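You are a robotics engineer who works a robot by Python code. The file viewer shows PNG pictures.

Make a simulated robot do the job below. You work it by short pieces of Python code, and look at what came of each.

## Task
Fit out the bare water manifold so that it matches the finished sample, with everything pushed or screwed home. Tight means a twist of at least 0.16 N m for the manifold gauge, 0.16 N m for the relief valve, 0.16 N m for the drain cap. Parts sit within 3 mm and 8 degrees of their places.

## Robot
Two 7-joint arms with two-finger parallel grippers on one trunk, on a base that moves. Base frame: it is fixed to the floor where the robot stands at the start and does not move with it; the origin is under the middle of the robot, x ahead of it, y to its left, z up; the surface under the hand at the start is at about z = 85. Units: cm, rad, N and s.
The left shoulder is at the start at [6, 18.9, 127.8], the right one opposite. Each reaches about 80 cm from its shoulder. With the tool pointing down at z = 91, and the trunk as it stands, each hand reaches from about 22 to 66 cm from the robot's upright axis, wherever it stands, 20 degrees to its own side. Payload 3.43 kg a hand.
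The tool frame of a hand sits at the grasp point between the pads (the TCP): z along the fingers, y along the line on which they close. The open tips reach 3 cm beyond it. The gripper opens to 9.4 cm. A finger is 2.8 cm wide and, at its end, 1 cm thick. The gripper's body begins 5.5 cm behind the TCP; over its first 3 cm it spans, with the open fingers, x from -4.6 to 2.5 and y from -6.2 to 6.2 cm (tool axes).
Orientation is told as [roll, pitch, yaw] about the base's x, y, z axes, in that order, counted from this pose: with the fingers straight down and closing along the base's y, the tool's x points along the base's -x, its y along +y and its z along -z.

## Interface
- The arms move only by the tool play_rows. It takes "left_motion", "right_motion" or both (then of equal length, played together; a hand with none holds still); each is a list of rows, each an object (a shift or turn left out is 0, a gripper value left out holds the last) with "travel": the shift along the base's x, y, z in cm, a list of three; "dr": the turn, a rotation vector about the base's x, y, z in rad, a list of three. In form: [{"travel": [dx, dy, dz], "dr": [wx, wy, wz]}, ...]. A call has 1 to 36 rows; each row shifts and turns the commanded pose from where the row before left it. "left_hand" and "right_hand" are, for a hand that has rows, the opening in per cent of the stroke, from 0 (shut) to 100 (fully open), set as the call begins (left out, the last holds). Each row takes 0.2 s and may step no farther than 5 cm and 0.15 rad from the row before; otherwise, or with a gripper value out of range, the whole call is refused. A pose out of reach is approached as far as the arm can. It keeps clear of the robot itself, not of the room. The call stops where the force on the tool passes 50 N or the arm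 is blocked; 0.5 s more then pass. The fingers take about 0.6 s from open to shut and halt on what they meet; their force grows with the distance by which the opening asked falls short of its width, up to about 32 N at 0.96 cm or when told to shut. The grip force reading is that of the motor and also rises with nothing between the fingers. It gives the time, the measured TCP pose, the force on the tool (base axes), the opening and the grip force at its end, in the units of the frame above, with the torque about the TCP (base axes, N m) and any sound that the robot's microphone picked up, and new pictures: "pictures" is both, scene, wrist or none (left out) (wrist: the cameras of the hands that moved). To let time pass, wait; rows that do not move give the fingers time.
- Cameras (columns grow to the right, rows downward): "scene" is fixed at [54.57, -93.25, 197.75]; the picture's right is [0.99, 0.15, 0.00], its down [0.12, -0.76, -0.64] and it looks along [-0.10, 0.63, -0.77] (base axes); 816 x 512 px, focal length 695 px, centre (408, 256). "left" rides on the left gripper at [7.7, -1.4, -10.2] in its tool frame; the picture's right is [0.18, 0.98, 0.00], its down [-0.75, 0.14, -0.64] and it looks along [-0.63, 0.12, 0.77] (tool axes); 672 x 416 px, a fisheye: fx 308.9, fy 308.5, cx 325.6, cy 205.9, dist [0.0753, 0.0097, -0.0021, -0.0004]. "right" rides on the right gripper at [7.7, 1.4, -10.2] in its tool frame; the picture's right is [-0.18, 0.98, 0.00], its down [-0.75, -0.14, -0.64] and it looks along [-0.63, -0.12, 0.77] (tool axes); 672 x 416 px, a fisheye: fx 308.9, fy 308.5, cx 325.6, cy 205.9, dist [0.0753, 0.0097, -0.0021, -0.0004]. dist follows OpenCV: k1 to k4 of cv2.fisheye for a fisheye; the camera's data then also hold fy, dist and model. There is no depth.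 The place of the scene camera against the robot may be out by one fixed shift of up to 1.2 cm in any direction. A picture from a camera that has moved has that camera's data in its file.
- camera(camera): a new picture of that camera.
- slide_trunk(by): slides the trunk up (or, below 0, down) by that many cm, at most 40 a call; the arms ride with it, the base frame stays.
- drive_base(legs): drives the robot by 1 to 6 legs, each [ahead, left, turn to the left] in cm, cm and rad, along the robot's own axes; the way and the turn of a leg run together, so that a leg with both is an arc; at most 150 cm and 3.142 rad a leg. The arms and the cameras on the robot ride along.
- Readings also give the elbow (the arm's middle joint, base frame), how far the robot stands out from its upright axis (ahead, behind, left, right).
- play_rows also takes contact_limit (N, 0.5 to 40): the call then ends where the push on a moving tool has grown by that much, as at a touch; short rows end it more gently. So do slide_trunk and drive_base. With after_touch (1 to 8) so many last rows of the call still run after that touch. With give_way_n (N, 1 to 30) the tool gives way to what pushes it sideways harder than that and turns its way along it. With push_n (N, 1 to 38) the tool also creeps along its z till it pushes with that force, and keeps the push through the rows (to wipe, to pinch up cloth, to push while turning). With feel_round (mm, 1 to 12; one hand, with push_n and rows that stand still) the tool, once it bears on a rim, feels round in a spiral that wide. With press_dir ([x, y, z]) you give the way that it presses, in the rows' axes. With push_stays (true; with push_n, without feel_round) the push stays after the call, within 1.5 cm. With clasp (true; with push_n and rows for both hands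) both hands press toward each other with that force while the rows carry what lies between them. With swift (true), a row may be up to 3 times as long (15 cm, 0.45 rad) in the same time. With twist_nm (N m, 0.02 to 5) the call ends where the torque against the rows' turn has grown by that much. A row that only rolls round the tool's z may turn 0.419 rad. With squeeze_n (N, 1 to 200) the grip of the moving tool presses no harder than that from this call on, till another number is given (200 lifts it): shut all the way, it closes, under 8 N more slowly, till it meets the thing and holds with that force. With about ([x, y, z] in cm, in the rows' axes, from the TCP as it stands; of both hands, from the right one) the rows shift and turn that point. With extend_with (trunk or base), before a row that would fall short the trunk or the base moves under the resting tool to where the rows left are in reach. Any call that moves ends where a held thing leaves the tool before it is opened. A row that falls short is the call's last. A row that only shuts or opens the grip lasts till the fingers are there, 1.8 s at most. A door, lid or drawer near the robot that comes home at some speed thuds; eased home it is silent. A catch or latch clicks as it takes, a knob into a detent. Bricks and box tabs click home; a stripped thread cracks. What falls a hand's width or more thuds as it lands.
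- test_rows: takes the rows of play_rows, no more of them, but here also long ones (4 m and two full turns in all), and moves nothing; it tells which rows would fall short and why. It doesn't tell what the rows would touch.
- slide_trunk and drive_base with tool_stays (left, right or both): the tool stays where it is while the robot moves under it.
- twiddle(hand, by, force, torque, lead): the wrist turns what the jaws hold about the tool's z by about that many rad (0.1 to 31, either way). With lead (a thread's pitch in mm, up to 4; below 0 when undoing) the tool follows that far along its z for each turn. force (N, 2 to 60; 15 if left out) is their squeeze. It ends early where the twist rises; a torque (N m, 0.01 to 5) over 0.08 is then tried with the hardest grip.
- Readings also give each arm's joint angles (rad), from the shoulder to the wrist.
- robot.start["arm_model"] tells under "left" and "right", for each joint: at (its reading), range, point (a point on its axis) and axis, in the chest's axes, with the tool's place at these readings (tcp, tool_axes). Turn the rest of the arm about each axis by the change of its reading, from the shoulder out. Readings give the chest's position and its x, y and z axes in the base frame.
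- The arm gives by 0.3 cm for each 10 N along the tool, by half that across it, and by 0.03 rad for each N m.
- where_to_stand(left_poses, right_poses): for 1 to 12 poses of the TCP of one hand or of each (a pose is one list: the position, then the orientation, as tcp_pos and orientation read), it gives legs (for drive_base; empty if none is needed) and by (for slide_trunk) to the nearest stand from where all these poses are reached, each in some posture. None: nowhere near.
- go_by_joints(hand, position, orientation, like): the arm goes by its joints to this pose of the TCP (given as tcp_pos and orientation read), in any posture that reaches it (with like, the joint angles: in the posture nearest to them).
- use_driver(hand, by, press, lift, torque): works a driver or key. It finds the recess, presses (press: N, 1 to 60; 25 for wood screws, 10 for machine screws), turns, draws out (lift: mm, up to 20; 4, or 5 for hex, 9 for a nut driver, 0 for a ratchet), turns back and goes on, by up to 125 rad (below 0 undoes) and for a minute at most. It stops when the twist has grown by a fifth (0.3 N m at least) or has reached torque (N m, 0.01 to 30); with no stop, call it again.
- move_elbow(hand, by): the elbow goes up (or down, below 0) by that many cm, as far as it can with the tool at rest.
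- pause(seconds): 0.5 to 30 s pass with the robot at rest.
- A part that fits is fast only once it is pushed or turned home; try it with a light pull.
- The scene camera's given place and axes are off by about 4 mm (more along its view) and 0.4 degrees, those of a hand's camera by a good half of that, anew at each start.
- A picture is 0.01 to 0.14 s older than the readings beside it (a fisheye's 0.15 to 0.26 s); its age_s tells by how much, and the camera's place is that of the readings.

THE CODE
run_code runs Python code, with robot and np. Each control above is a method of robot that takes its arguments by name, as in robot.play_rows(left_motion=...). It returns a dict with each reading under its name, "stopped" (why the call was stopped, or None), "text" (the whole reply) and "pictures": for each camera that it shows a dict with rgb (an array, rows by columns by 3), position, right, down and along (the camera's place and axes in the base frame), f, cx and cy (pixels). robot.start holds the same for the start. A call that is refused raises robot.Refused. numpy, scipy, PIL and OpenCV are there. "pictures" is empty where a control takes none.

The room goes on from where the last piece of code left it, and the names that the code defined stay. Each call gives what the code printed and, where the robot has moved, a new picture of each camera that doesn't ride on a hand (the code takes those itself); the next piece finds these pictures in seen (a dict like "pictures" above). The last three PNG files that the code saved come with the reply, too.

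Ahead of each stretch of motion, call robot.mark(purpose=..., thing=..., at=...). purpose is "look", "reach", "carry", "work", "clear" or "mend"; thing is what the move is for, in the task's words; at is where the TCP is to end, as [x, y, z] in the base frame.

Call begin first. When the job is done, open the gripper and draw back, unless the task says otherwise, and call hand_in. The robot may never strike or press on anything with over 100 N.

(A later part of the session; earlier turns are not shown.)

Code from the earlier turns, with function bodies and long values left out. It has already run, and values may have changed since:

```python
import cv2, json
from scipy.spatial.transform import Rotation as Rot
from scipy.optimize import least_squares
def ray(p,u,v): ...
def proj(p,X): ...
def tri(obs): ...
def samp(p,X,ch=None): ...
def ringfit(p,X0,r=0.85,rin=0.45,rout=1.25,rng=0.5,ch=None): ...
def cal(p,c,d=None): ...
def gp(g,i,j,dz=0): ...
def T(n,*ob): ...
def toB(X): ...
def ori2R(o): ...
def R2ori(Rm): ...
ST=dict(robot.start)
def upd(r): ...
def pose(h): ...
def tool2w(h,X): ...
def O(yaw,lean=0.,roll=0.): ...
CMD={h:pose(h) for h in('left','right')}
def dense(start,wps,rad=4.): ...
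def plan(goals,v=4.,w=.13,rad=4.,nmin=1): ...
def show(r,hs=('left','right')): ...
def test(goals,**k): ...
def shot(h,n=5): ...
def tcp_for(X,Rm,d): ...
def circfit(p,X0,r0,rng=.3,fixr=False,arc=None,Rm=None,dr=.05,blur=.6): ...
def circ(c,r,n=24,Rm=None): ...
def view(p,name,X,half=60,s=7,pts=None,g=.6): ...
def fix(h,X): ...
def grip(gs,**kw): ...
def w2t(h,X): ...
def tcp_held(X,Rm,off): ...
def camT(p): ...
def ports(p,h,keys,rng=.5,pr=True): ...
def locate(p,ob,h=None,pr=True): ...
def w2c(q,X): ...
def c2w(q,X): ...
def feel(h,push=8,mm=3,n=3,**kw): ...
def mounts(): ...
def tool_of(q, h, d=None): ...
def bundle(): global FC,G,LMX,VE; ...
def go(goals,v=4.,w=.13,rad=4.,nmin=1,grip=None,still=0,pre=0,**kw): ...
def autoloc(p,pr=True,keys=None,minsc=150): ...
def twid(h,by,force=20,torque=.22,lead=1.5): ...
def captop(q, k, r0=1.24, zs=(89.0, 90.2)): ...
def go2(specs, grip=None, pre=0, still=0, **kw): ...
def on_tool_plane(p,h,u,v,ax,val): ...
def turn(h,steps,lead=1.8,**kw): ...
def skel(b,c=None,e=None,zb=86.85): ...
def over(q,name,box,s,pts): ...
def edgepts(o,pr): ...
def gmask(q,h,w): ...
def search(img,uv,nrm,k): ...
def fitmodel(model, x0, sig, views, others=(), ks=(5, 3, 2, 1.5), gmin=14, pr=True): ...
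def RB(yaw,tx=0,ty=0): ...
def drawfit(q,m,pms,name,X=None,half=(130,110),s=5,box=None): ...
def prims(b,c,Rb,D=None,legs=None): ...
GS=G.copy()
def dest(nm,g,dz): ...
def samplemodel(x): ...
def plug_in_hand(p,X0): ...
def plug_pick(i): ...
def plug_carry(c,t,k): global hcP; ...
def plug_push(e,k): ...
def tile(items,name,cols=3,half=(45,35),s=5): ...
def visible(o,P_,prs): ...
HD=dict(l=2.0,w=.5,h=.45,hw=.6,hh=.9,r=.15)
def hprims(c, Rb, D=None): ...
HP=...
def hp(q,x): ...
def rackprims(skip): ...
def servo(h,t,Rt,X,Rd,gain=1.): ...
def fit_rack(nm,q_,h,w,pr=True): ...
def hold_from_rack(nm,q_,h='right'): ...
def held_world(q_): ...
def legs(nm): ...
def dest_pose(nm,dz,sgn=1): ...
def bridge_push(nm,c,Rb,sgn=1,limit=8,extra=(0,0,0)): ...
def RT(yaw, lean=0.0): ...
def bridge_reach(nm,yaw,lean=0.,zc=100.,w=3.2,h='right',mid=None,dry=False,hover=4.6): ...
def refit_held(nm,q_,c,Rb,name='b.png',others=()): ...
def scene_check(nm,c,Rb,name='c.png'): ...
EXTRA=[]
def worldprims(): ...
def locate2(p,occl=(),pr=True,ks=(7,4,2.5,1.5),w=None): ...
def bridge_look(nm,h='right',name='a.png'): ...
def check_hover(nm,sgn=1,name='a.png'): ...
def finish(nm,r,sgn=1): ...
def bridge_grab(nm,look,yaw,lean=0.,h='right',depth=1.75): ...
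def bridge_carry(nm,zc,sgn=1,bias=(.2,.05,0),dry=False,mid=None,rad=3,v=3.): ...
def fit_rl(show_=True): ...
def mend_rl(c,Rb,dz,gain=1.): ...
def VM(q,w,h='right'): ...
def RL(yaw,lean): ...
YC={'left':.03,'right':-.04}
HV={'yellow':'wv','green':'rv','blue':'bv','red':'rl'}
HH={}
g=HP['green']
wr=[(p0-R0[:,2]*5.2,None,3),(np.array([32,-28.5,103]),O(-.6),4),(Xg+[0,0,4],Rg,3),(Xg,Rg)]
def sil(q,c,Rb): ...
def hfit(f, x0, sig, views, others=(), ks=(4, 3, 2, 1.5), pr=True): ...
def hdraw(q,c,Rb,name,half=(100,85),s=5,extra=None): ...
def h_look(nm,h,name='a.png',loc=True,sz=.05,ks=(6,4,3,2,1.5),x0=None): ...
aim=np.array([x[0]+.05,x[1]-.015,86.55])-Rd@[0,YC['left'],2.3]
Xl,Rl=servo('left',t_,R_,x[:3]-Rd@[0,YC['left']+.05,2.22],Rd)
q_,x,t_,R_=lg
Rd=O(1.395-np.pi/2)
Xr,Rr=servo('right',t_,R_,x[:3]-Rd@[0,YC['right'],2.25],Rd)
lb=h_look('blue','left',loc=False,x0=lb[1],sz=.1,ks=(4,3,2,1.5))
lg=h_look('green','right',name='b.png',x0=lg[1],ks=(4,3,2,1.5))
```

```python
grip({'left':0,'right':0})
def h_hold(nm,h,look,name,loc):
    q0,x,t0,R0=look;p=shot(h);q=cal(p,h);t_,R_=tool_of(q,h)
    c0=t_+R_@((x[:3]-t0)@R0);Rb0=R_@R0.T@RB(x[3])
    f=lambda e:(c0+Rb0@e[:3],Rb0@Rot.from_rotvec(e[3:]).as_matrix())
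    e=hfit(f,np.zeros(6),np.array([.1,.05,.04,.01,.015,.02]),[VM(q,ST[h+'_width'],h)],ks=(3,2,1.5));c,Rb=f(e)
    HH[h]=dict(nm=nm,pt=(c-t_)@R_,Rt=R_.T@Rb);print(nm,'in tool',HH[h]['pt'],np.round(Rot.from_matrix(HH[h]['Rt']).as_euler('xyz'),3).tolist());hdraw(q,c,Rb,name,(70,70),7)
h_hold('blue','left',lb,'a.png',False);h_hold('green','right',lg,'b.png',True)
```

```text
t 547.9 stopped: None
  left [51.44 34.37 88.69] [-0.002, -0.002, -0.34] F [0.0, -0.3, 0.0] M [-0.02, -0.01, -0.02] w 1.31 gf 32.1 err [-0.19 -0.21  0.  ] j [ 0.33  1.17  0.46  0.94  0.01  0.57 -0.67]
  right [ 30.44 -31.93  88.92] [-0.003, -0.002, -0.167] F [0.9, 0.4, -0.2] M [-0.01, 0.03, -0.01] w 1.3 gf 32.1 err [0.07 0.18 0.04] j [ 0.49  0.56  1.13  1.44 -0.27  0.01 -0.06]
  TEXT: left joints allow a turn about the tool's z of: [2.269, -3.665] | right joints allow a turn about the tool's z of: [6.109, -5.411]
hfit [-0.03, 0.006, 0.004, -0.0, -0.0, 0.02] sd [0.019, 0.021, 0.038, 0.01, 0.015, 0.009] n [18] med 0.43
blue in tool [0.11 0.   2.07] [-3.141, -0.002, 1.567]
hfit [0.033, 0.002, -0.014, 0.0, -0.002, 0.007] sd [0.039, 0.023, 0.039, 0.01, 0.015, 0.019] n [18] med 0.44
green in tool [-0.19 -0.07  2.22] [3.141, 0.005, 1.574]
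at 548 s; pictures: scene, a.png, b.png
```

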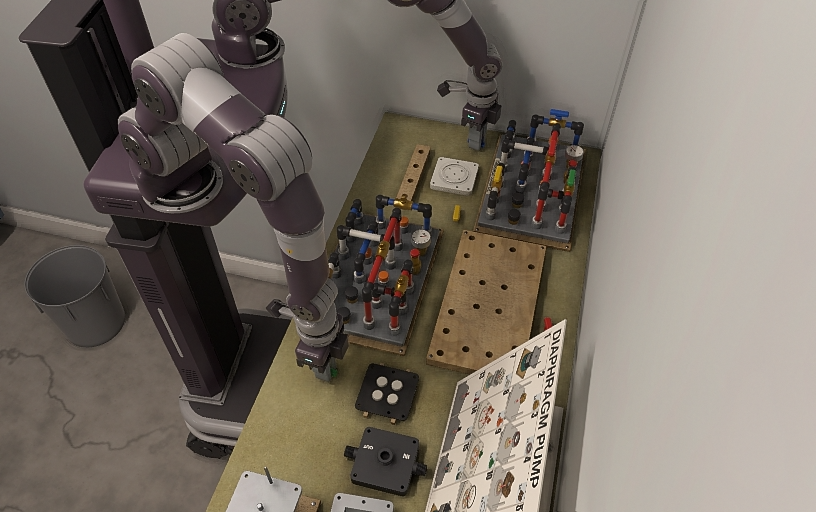

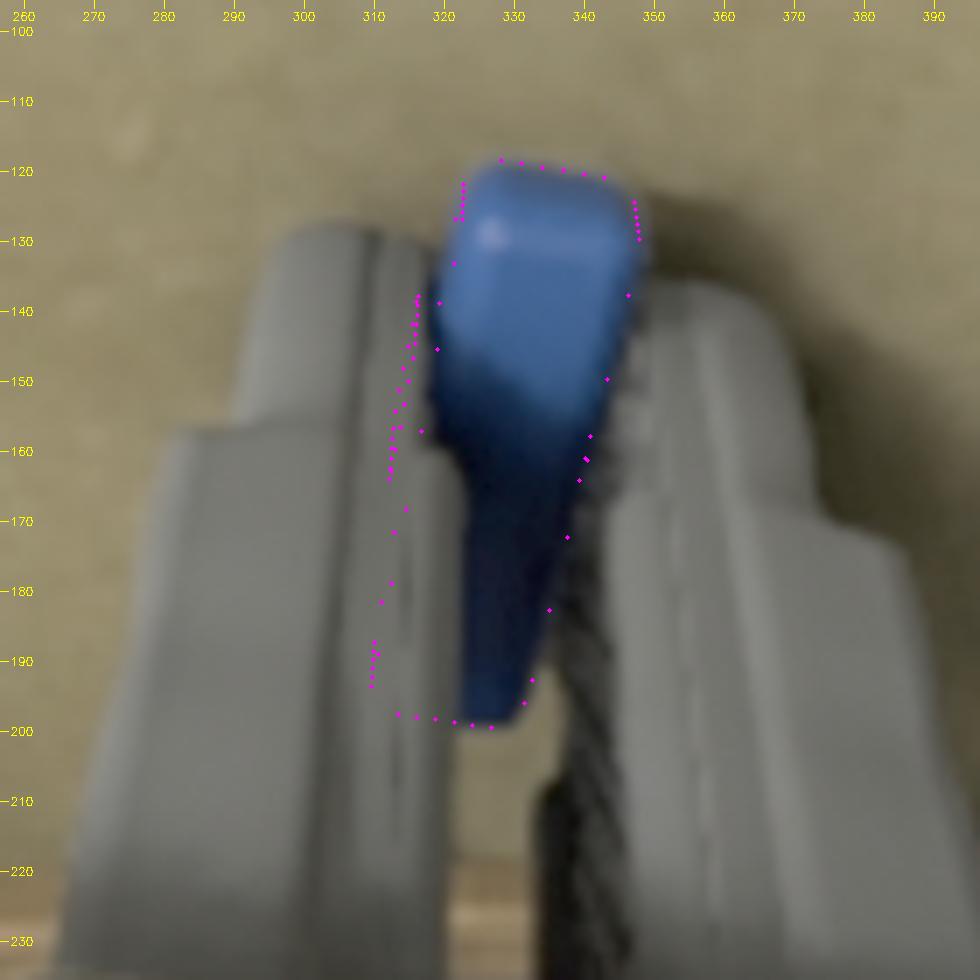

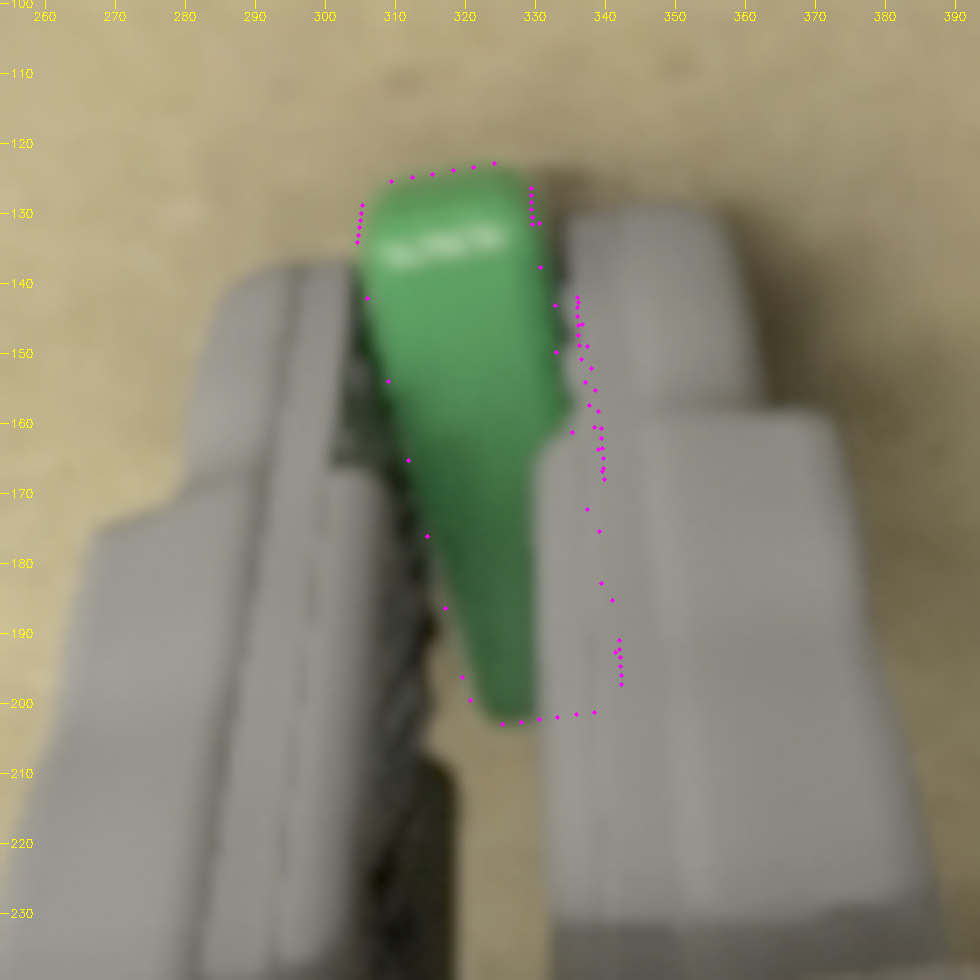

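```python
def h_dest(nm,dz,Rb=None):
    c,yw=dest(HV[nm],G,2.19);c=c+[0,0,3.1+dz];Rd=RB(yw)
    if Rb is not None and Rd[:,1]@Rb[:,1]<0: Rd=RB(yw+np.pi)
    return c,Rd
def h_pose(h,dz,flip=False):
    c,Rd=h_dest(HH[h]['nm'],dz)
    if flip: Rd=Rd@RB(np.pi)
    Rt_=Rd@HH[h]['Rt'].T;return c-Rt_@HH[h]['pt'],Rt_
Xl,Rl=h_pose('left',1.7);Xr,Rr=h_pose('right',1.7);print(Xl,R2ori(Rl),Xr,R2ori(Rr))
Xl=Xl-[.1,-.05,0];Xr=Xr-[.15,.08,0]
pl_,pr_=CMD['left'][0],CMD['right'][0]
gl={'left':[(pl_+[-.3,-.5,9],None,5),(Xl+[0,0,2.8],Rl,2.5),(Xl,Rl)],'right':[(np.array([pr_[0]+.5,pr_[1],103.8]),None,6),(np.array([Xr[0],Xr[1],104.2]),Rr,2.5),(Xr,Rr)]}
test(gl,v=3.2)
```

```text
[ 39.21   3.46 101.54] [ 0.   -0.   -0.11] [ 42.15 -16.75 101.67] [-0.    0.   -1.67]
{'left': 18, 'right': 18}
every row is in reach
at 548 s; pictures: scene
```

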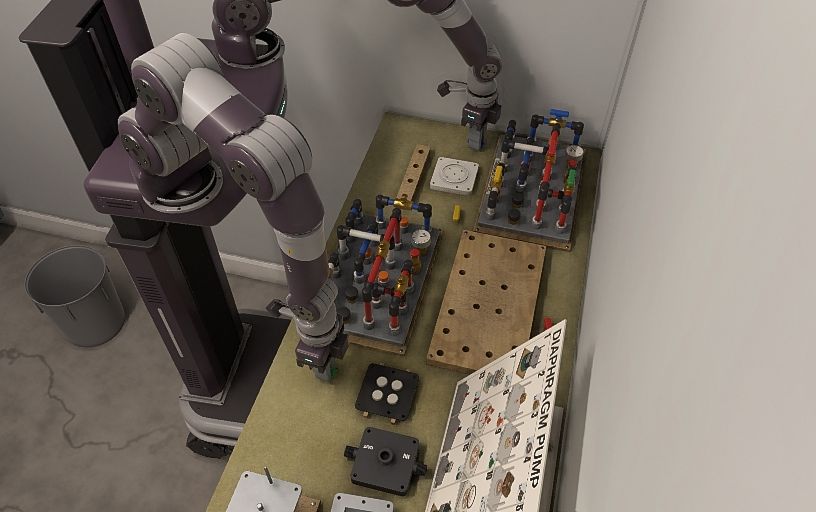

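```python
robot.mark(purpose='carry',thing='blue valve handle (left hand) and green valve handle (right hand)',at=(Xr-[0,0,1.7]).tolist())
go(gl,v=3.2)
def h_world(h,q): t_,R_=tool_of(q,h);return t_+R_@HH[h]['pt'],R_@HH[h]['Rt']
def h_check(h,name='a.png',refit=True):
    nm=HH[h]['nm'];p=shot(h);q=locate2(p,[lambda qq:hprims(*h_world(h,qq))]);c,Rb=h_world(h,q)
    if refit:
        f=lambda e:(c+Rb@e[:3],Rb@Rot.from_rotvec(e[3:]).as_matrix())
        e=hfit(f,np.zeros(6),np.array([.06,.03,.04,.01,.01,.015]),[VM(q,ST[h+'_width'],h)],ks=(2.5,1.5))
    cd,Rd=h_dest(nm,0,Rb);print(nm,'handle-home',np.round(c-cd,3).tolist(),'hub bottom',np.round(c-1.77*Rb[:,2]-cd+[0,0,1.77],3).tolist(),'rot',np.round(Rot.from_matrix(Rb@Rd.T).as_rotvec(),4).tolist())
    pm=hprims(c,Rb);P_,_=edgepts(q['position'],pm);P_=P_[visible(q['position'],P_,[pm])]
    view(q,name,q['position']+10*ray(q,326,135),(150,135),4,np.vstack([P_,q['pts']]));return q,c,Rb
ql,cl,Rbl=h_check('left');qr,cr,Rbr=h_check('right','b.png')
```

```text
t 552.2 stopped: None
  left [ 38.88   3.32 101.42] [-0.008, -0.002, -0.109] F [0.1, -0.5, -0.7] M [-0.05, 0.0, 0.02] w 1.31 gf 31.5 err [-0.23 -0.19 -0.12] j [-0.44  0.45  0.79  1.54  0.02  0.36  0.32]
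  right [ 42.13 -16.58 101.55] [-0.011, -0.004, -1.665] F [-0.4, 0.3, 0.2] M [0.02, 0.01, 0.01] w 1.3 gf 31.9 err [ 0.13  0.25 -0.12] j [-0.06  0.71  0.31  1.86 -0.01  0.28  1.74]
  TEXT: left joints allow a turn about the tool's z of: [3.316, -2.618] | right joints allow a turn about the tool's z of: [1.222, -4.712]
locate2 shift [ 0.05 -0.04  0.07] rot [0.0021, 0.0037, -0.0021] n 754 med 0.41
hfit [-0.007, 0.001, -0.004, 0.001, -0.002, -0.003] sd [0.015, 0.018, 0.034, 0.01, 0.01, 0.007] n [23] med 0.33
blue handle-home [-0.147, -0.128, 1.647] hub bottom [-0.152, -0.142, 1.647] rot [-0.0076, 0.0027, -0.0016]
locate2 shift [ 0.26  0.1  -0.11] rot [-0.0046, 0.0001, 0.001] n 681 med 0.57
hfit [0.002, -0.005, 0.005, 0.001, 0.003, 0.006] sd [0.017, 0.019, 0.036, 0.01, 0.01, 0.008] n [20] med 0.35
green handle-home [0.191, 0.253, 1.53] hub bottom [0.179, 0.242, 1.53] rot [-0.0059, 0.0066, 0.004]
at 552 s; pictures: scene, a.png, b.png
```

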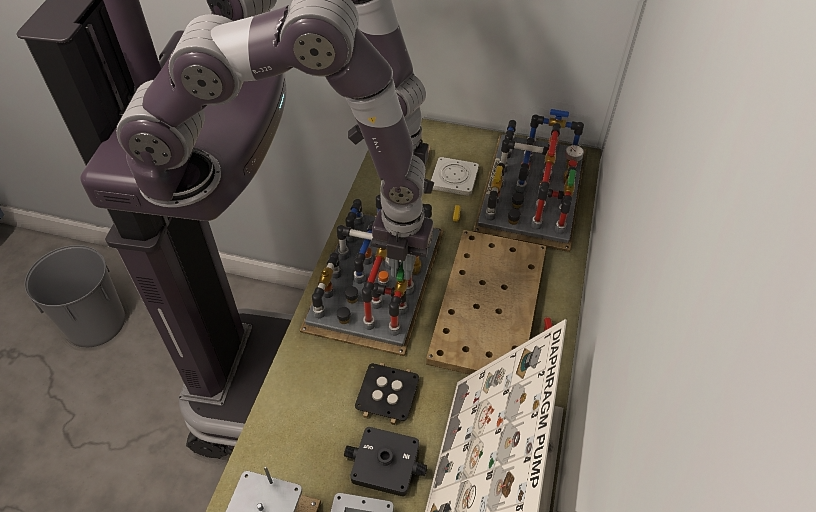

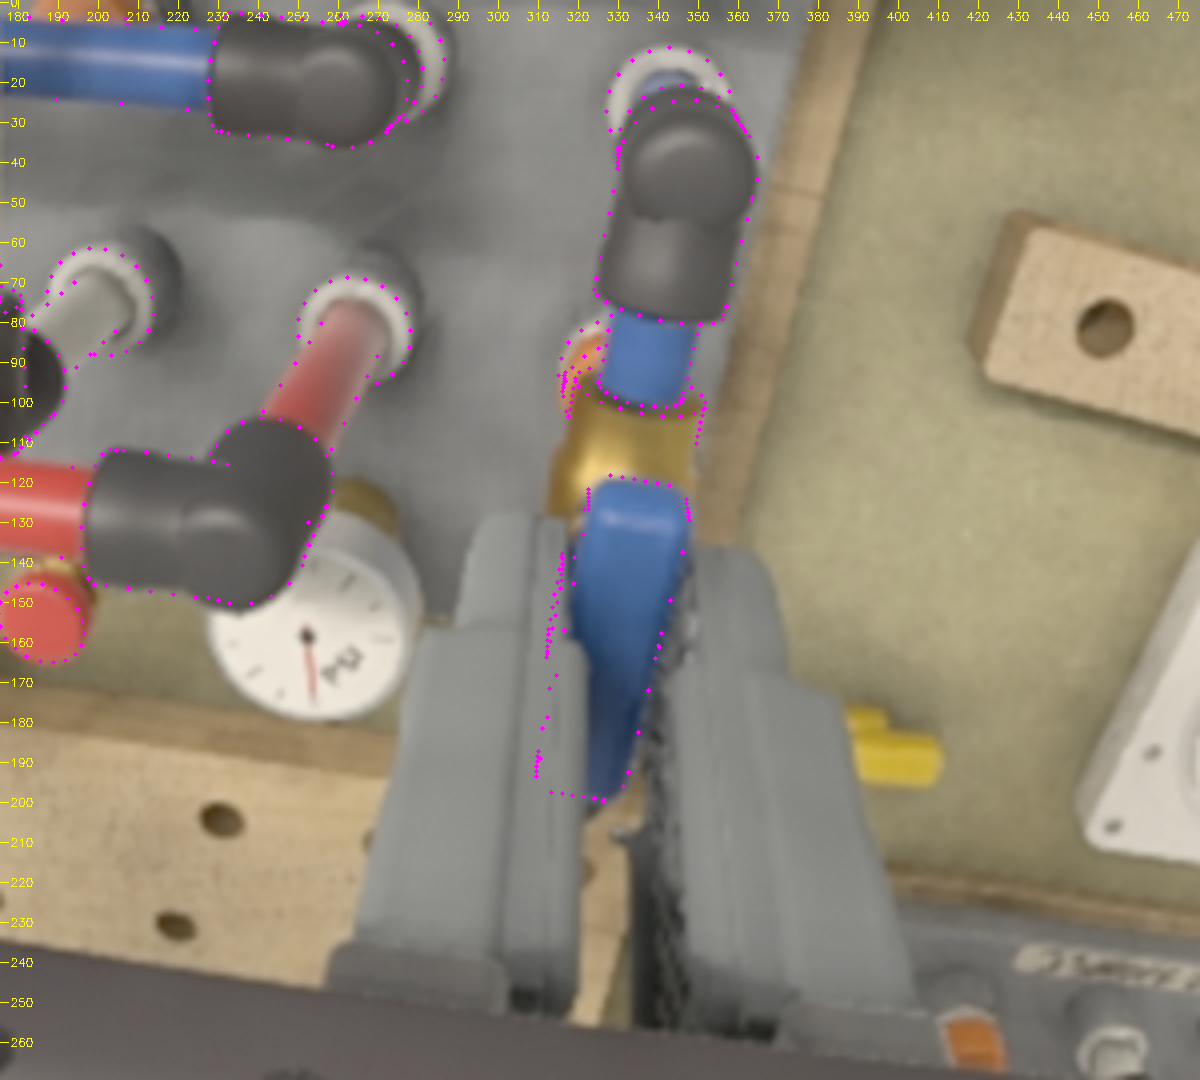

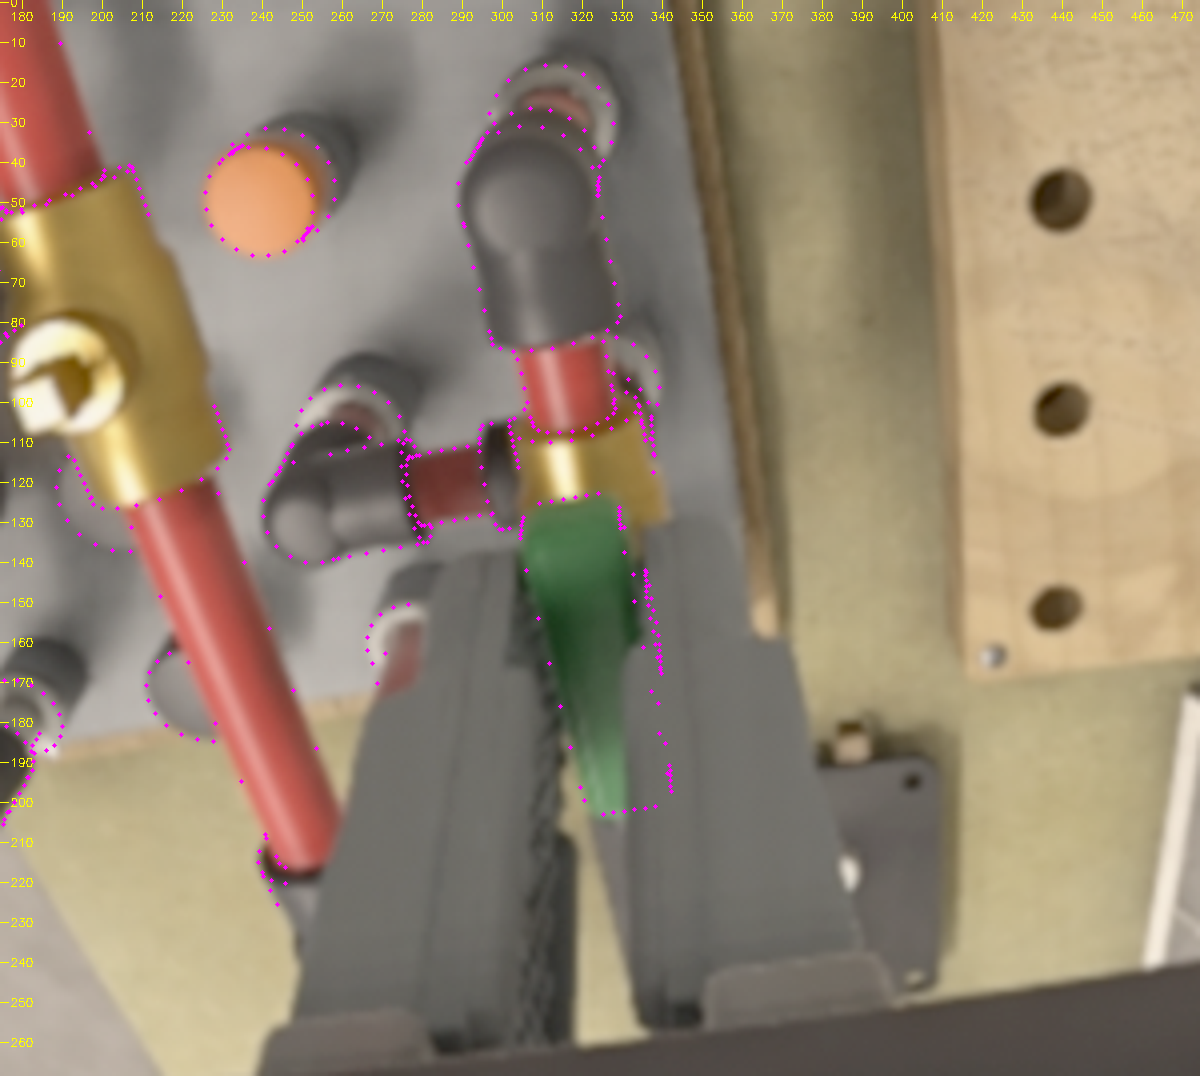

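```python
def h_corr(h,c,Rb,dz,gain=1.,extra=(0,0,0)):
    cd,Rd=h_dest(HH[h]['nm'],dz,Rb);rv_=Rot.from_matrix(Rd@Rb.T).as_rotvec();dRm=Rot.from_rotvec(rv_*(gain if np.linalg.norm(rv_)>.012 else 0)).as_matrix()
    hb=c-1.77*Rb[:,2];t_=c-(Rb@HH[h]['Rt'].T)@HH[h]['pt'];d=cd-[0,0,1.77]-hb+np.array(extra);d[:2]*=gain
    return CMD[h][0]+d+dRm@(t_-hb)-(t_-hb),dRm@CMD[h][1]
robot.mark(purpose='work',thing='blue valve handle (left hand) and green valve handle (right hand)',at=(CMD['right'][0]-[0,0,1.55]).tolist())
go({'left':[h_corr('left',cl,Rbl,1.05)],'right':[h_corr('right',cr,Rbr,1.05)]},v=.3,nmin=2,still=1)
ql,cl,Rbl=h_check('left');qr,cr,Rbr=h_check('right','b.png')
```

```text
t 553.6 stopped: None
  left [ 39.15   3.48 101.09] [-0.008, -0.003, -0.109] F [-0.2, -0.6, -0.7] M [0.0, -0.02, -0.01] w 1.31 gf 32.1 err [-0.11 -0.17  0.15] j [-0.43  0.47  0.79  1.52  0.02  0.36  0.31]
  right [ 41.84 -16.91 101.02] [-0.01, -0.003, -1.662] F [0.2, 0.2, 0.1] M [0.0, 0.0, 0.03] w 1.3 gf 32.0 err [ 0.02  0.17 -0.17] j [-0.06  0.71  0.32  1.86 -0.01  0.26  1.73]
  TEXT: left joints allow a turn about the tool's z of: [3.316, -2.618] | right joints allow a turn about the tool's z of: [1.222, -4.712]
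locate2 shift [-0.06 -0.02  0.04] rot [-0.0014, 0.0, 0.0008] n 720 med 0.42
hfit [0.0, 0.005, -0.008, 0.001, -0.002, -0.004] sd [0.015, 0.019, 0.035, 0.01, 0.01, 0.007] n [23] med 0.33
blue handle-home [-0.012, 0.01, 1.068] hub bottom [-0.012, -0.005, 1.068] rot [-0.0083, -0.0001, -0.002]
locate2 shift [0.12 0.07 0.03] rot [-0.0061, -0.003, -0.0013] n 677 med 0.57
hfit [0.032, -0.005, 0.002, -0.0, -0.001, -0.005] sd [0.018, 0.02, 0.036, 0.01, 0.01, 0.009] n [15] med 0.24
green handle-home [-0.142, 0.013, 1.071] hub bottom [-0.149, 0.002, 1.071] rot [-0.0062, 0.0039, 0.0062]
at 554 s; pictures: scene, a.png, b.png
```

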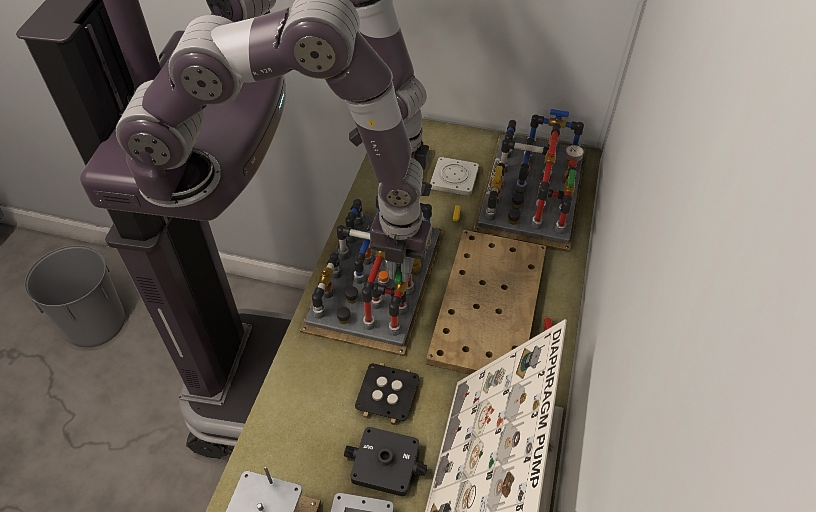

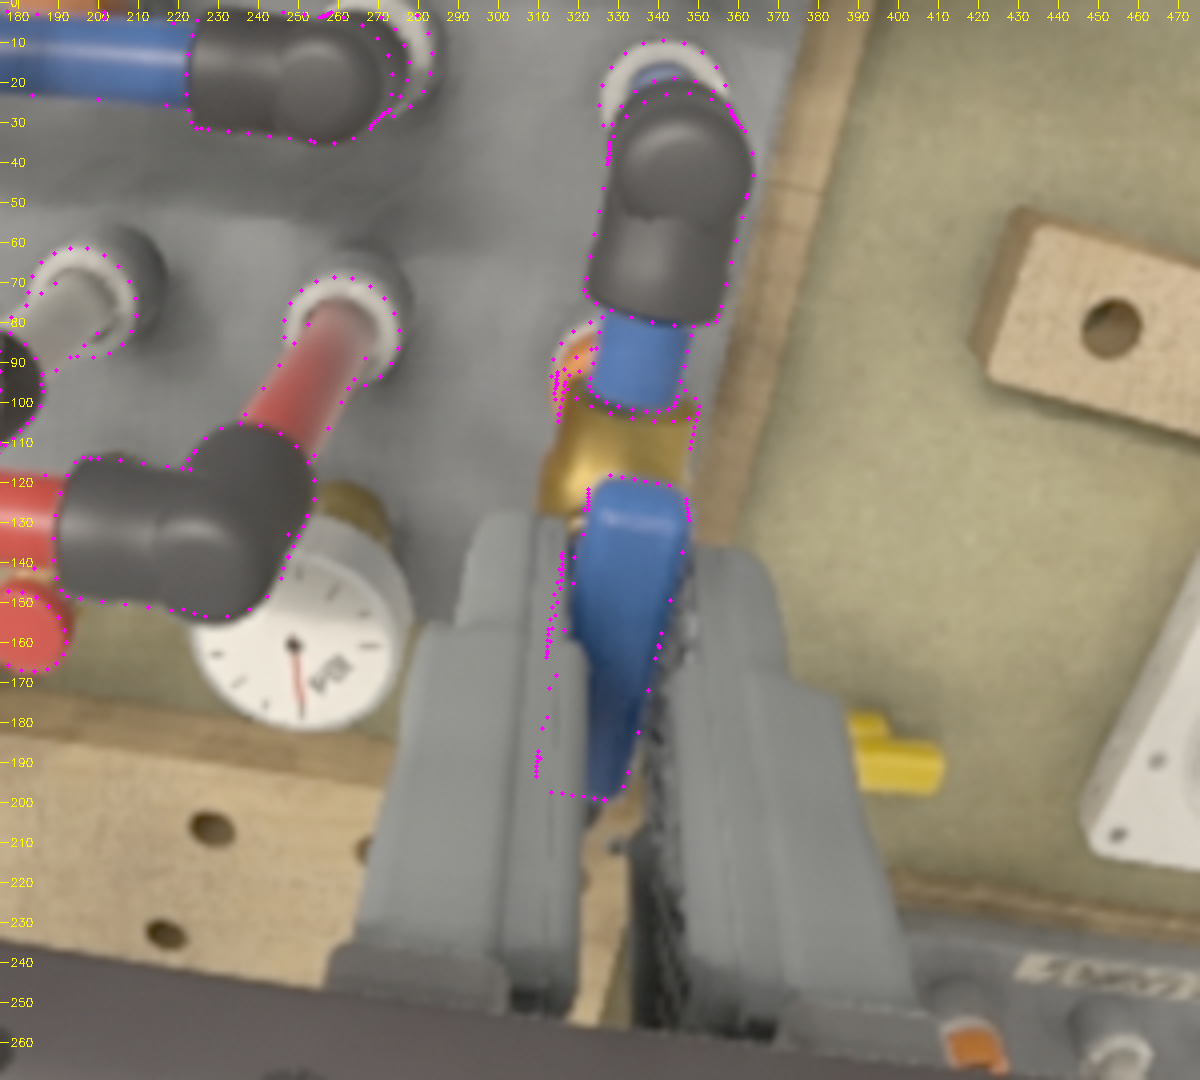

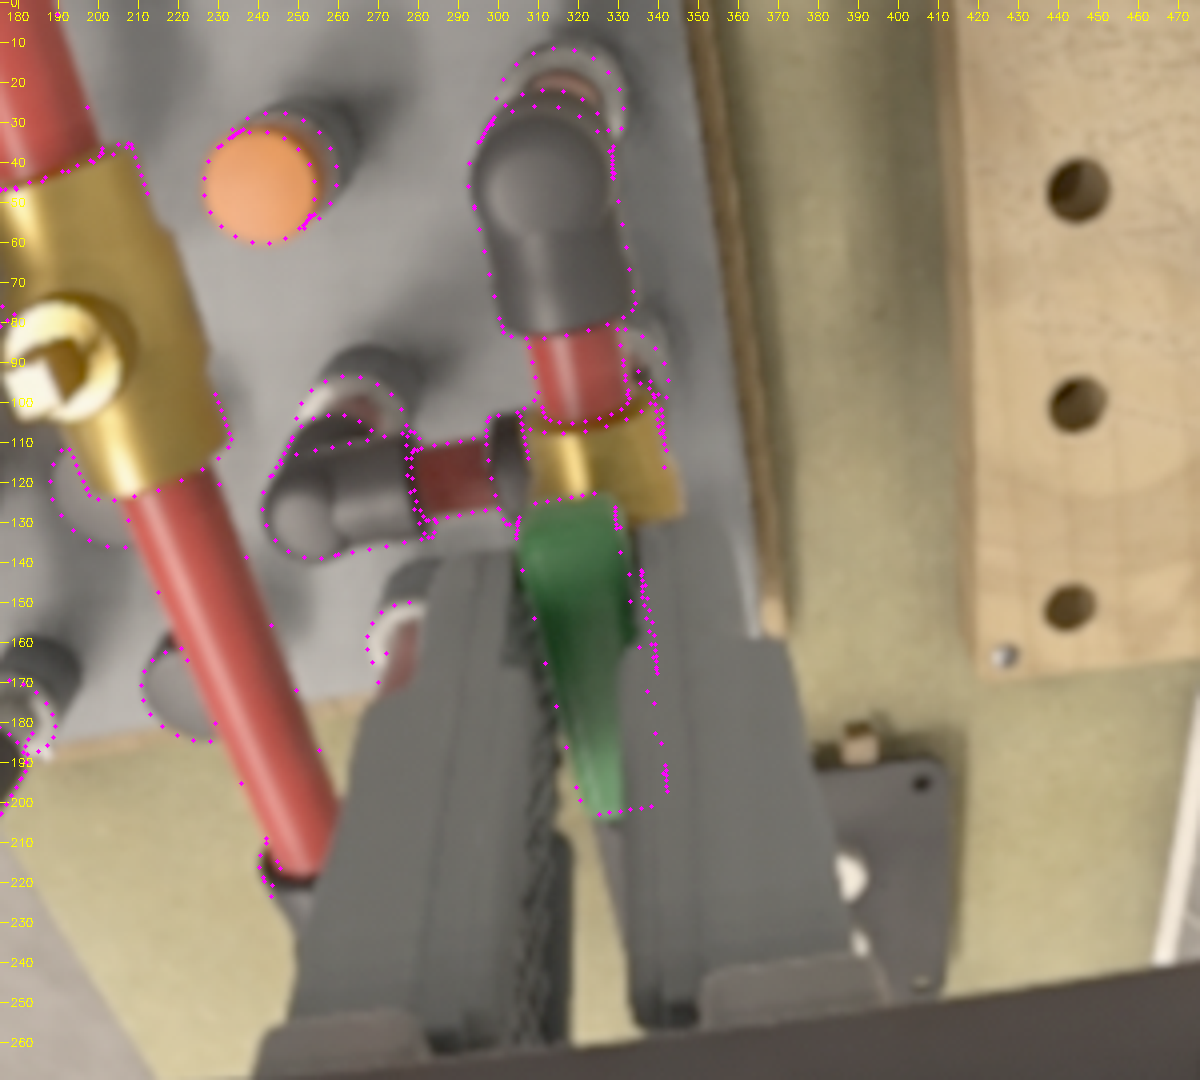

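```python
p0,R0=CMD['left']
r=go2({'left':([(p0+[0,0,-1.8],R0)],dict(v=.2)),'right':([(CMD['right'][0]+[.12,0,0],CMD['right'][1])],dict(v=.2))},contact_limit=11,still=2)
ql,cl,Rbl=h_check('left');qr,cr,Rbr=h_check('right','b.png')
```

```text
t 555.9 stopped: stopped in row 9 (left hand): the force on the tool changed by as much as was asked; the commanded pose now lies on the row's line, as far along as the tool got
  left [ 38.95   3.5  100.01] [-0.008, -0.005, -0.109] F [0.1, -2.1, 0.0] M [0.01, -0.06, -0.01] w 1.31 gf 31.6 err [0. 0. 0.] j [-0.43  0.49  0.8   1.51  0.02  0.34  0.31]
  right [ 42.01 -16.95 101.08] [-0.011, -0.003, -1.664] F [-0.4, 0.4, 0.0] M [0.0, 0.0, -0.03] w 1.3 gf 32.1 err [ 0.07  0.13 -0.11] j [-0.06  0.72  0.31  1.85 -0.01  0.27  1.73]
  TEXT: left joints allow a turn about the tool's z of: [3.316, -2.618] | right joints allow a turn about the tool's z of: [1.222, -4.712] | heard: snap | stopped in row 9 (left hand): the force on the tool changed by as much as was asked; the commanded pose now lies on the row's line, as far along as the tool got
locate2 shift [-0.07  0.08  0.06] rot [0.0023, 0.0028, -0.0005] n 729 med 0.42
hfit [0.009, 0.012, -0.019, -0.0, -0.002, 0.003] sd [0.017, 0.02, 0.039, 0.01, 0.01, 0.009] n [22] med 0.32
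blue handle-home [-0.01, -0.014, 0.143] hub bottom [-0.011, -0.029, 0.144] rot [-0.0083, 0.0006, -0.0021]
locate2 shift [ 0.25  0.15 -0.21] rot [-0.0052, -0.0021, -0.0001] n 695 med 0.51
hfit [0.015, -0.004, -0.004, -0.0, 0.002, -0.0] sd [0.017, 0.02, 0.036, 0.01, 0.01, 0.008] n [19] med 0.25
green handle-home [0.094, -0.09, 1.037] hub bottom [0.084, -0.1, 1.037] rot [-0.0057, 0.0058, 0.006]
at 556 s; pictures: scene, a.png, b.png
```

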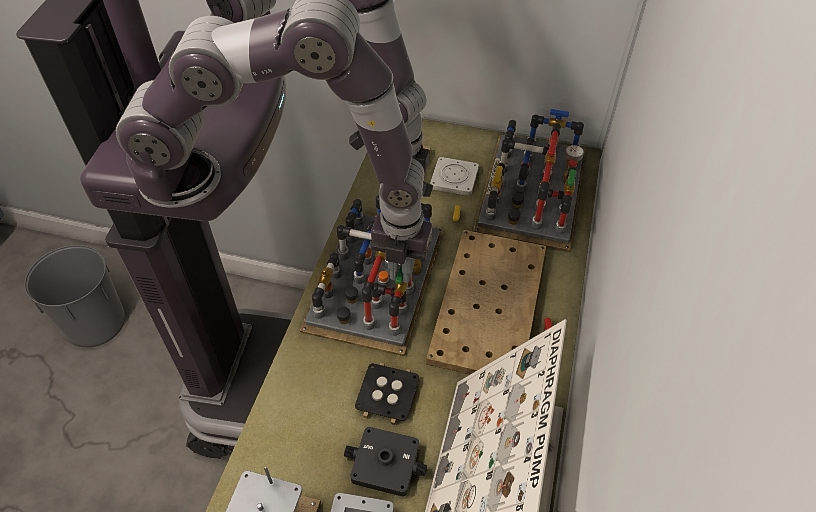

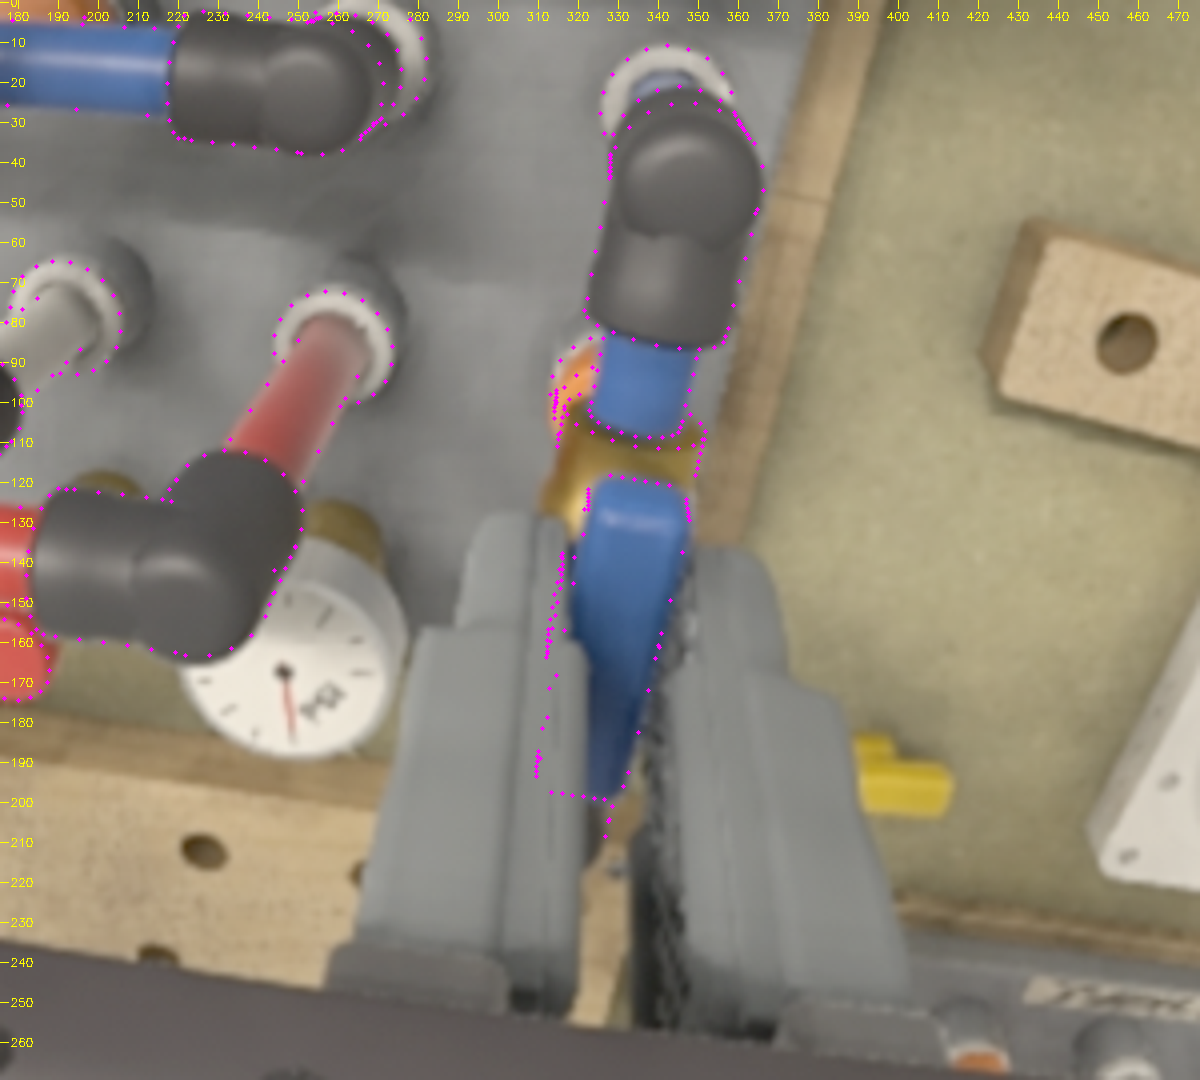

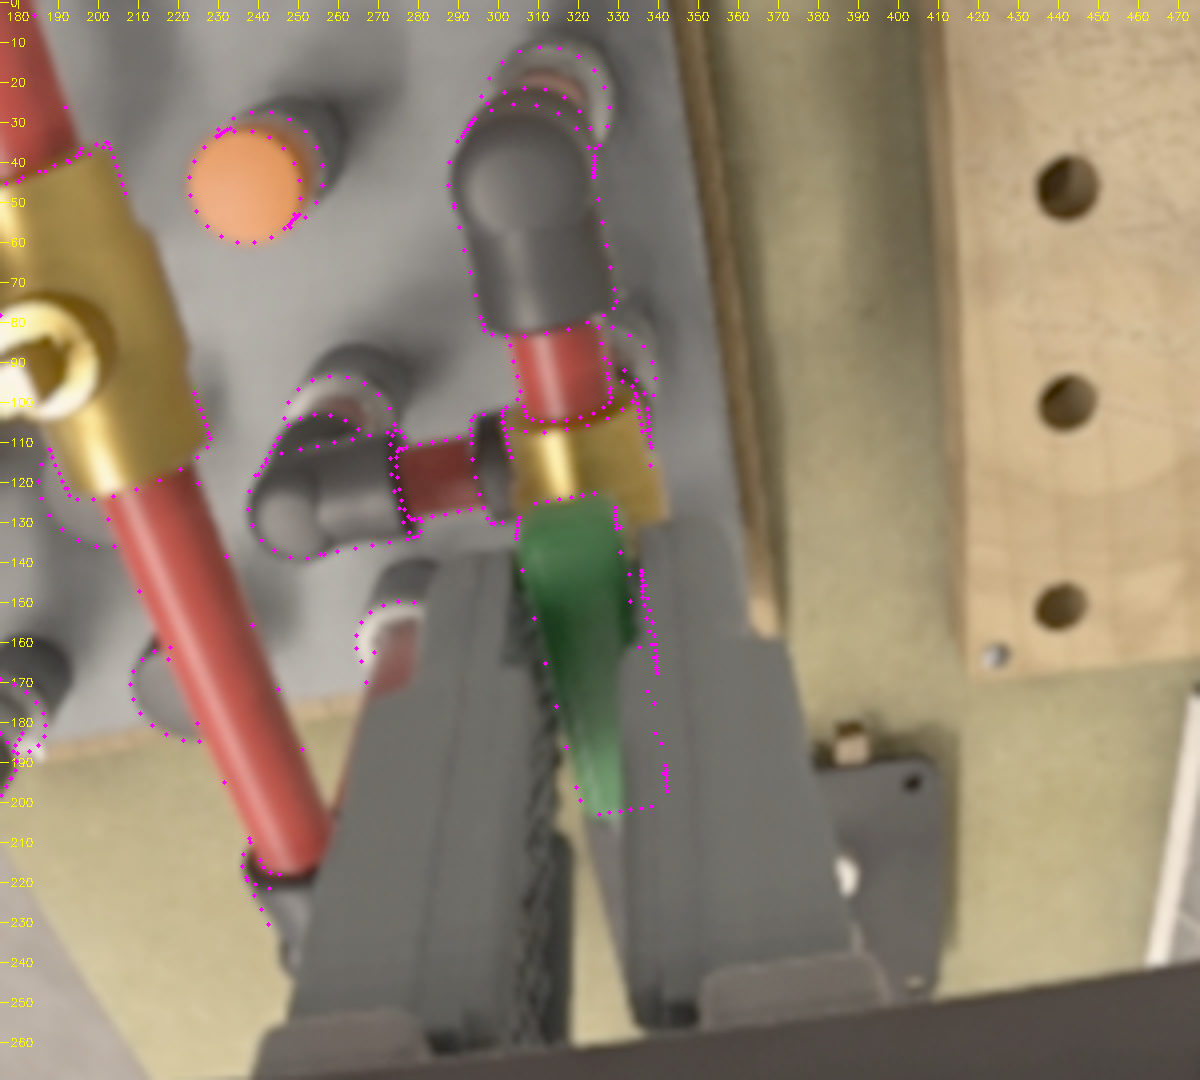

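```python
p0,R0=CMD['right']
r=go({'right':[(p0+[-.05,.06,-.15],R0,.05),(p0+[-.05,.06,-1.8],R0)]},v=.2,contact_limit=11,still=2)
qr,cr,Rbr=h_check('right','b.png')
```

```text
t 558.3 stopped: stopped in row 9 (right hand): the force on the tool changed by as much as was asked; the commanded pose now lies on the row's line, as far along as the tool got
  right [ 41.99 -16.77 100.13] [-0.005, -0.001, -1.663] F [-0.9, -0.8, -0.4] M [0.01, -0.03, -0.03] w 1.3 gf 32.1 err [0. 0. 0.] j [-0.06  0.74  0.33  1.84 -0.01  0.24  1.73]
  TEXT: right joints allow a turn about the tool's z of: [1.222, -4.712] | heard: snap | stopped in row 9 (right hand): the force on the tool changed by as much as was asked; the commanded pose now lies on the row's line, as far along as the tool got
locate2 shift [ 0.12  0.09 -0.08] rot [-0.0026, -0.0032, 0.0015] n 660 med 0.5
hfit [0.023, 0.005, -0.002, -0.0, -0.001, -0.003] sd [0.019, 0.021, 0.036, 0.01, 0.01, 0.009] n [16] med 0.31
green handle-home [0.002, 0.027, 0.145] hub bottom [0.004, 0.02, 0.145] rot [-0.0036, -0.0007, 0.0062]
at 558 s; pictures: scene, b.png
```

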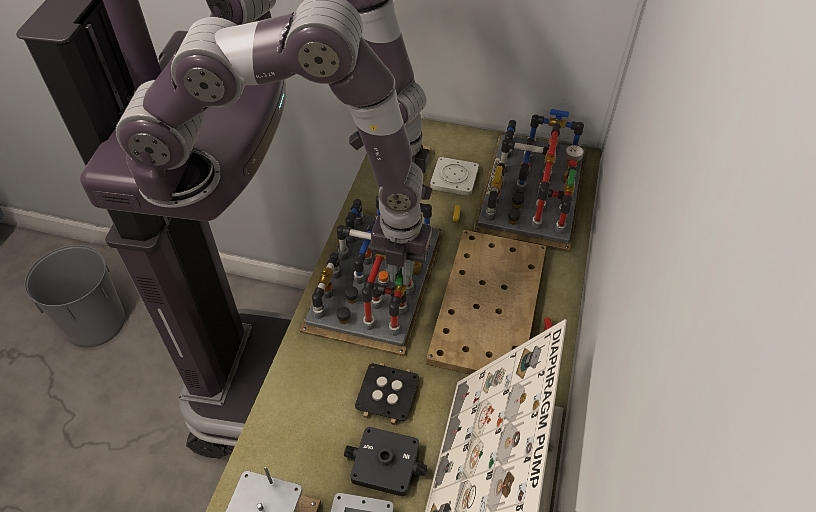

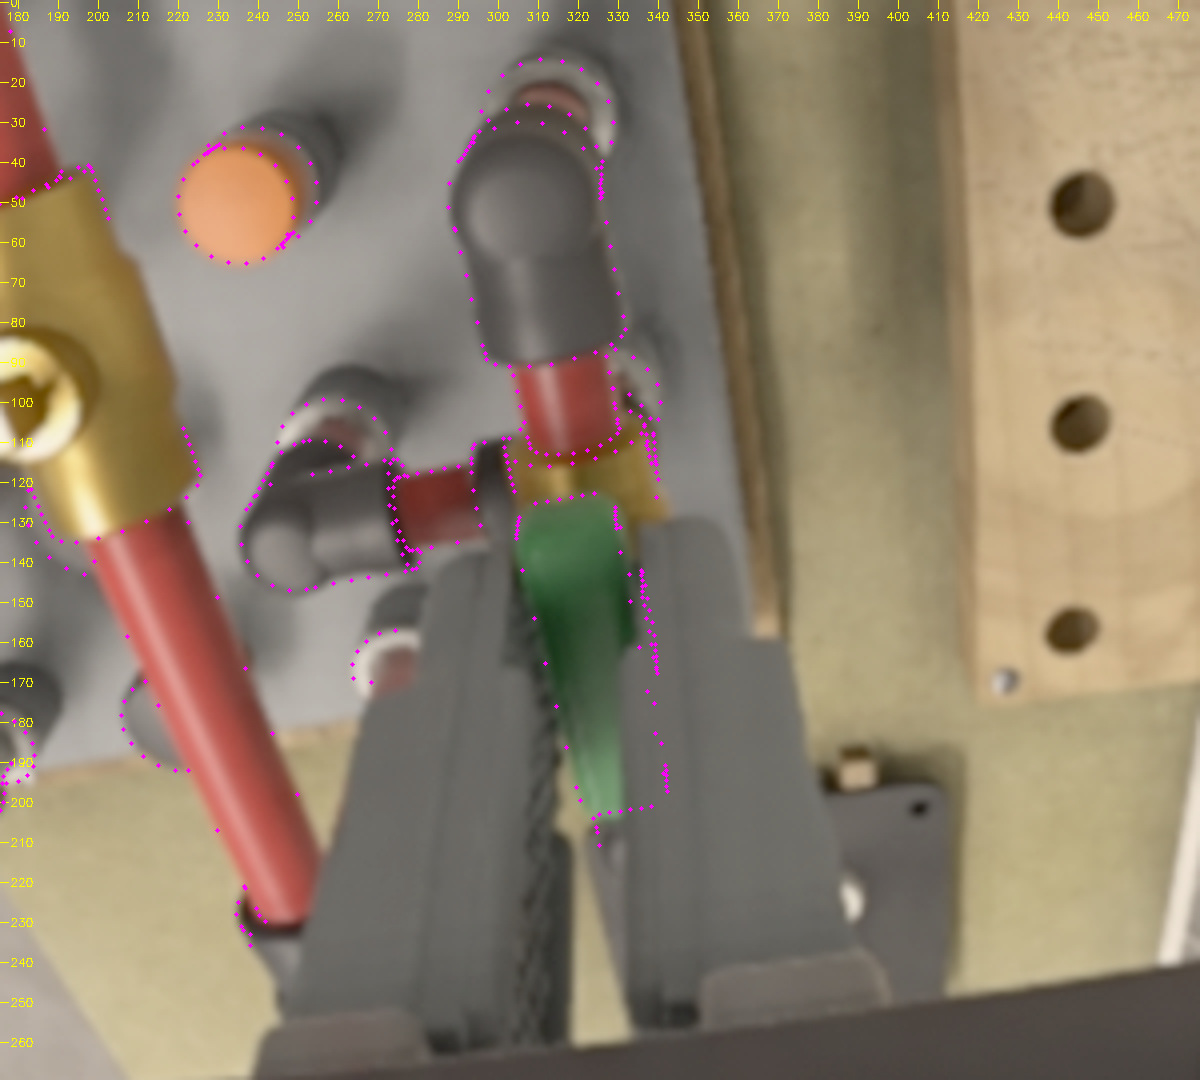

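```python
HDONE={'blue','green'};HZ=3.245
def h_dest(nm,dz,Rb=None):
    c,yw=dest(HV[nm],G,2.19);c=c+[0,0,HZ+dz];Rd=RB(yw)
    if Rb is not None and Rd[:,1]@Rb[:,1]<0: Rd=RB(yw+np.pi)
    return c,Rd
def hocc(nm):
    c,Rd=h_dest(nm,0);return ([],[],[],hprims(c,Rd)[3])
for nm in HDONE: EXTRA.append(hocc(nm))
print(GS,[gp(GS,0,j) for j in range(4)])
y_=HP['yellow'];Ry=O(y_[3]-np.pi/2);Xy=y_[:3]+[0,0,5.6]-np.array([.15,0,0]);pl_,pr_=CMD['left'][0],CMD['right'][0]
hr=HP['red'];LR=.43;Rr=RL(hr[3],LR);Xr=hr[:3]-[0,0,.47]-Rr@[.55,YC['right'],6.0]-np.array([.2,.05,0])
gl={'left':[(pl_+[0,0,3.8],None,2.5),(Xy+[0,0,9],Ry,5),(Xy,Ry)],'right':[(pr_+[0,0,4],None,2.5),(Xr-Rr[:,2]*8,Rr,5),(Xr,Rr)]}
test(gl,v=3.5);print(Xr)
```

```text
[65.65 21.91 88.78 -0.1 ] [array([56.92, 10.24, 88.78]), array([57.43, 15.21, 88.78]), array([57.94, 20.18, 88.78]), array([58.45, 25.16, 88.78])]
{'left': 20, 'right': 20}
every row is in reach
[ 68.29 -16.37  91.7 ]
at 558 s; pictures: scene
```

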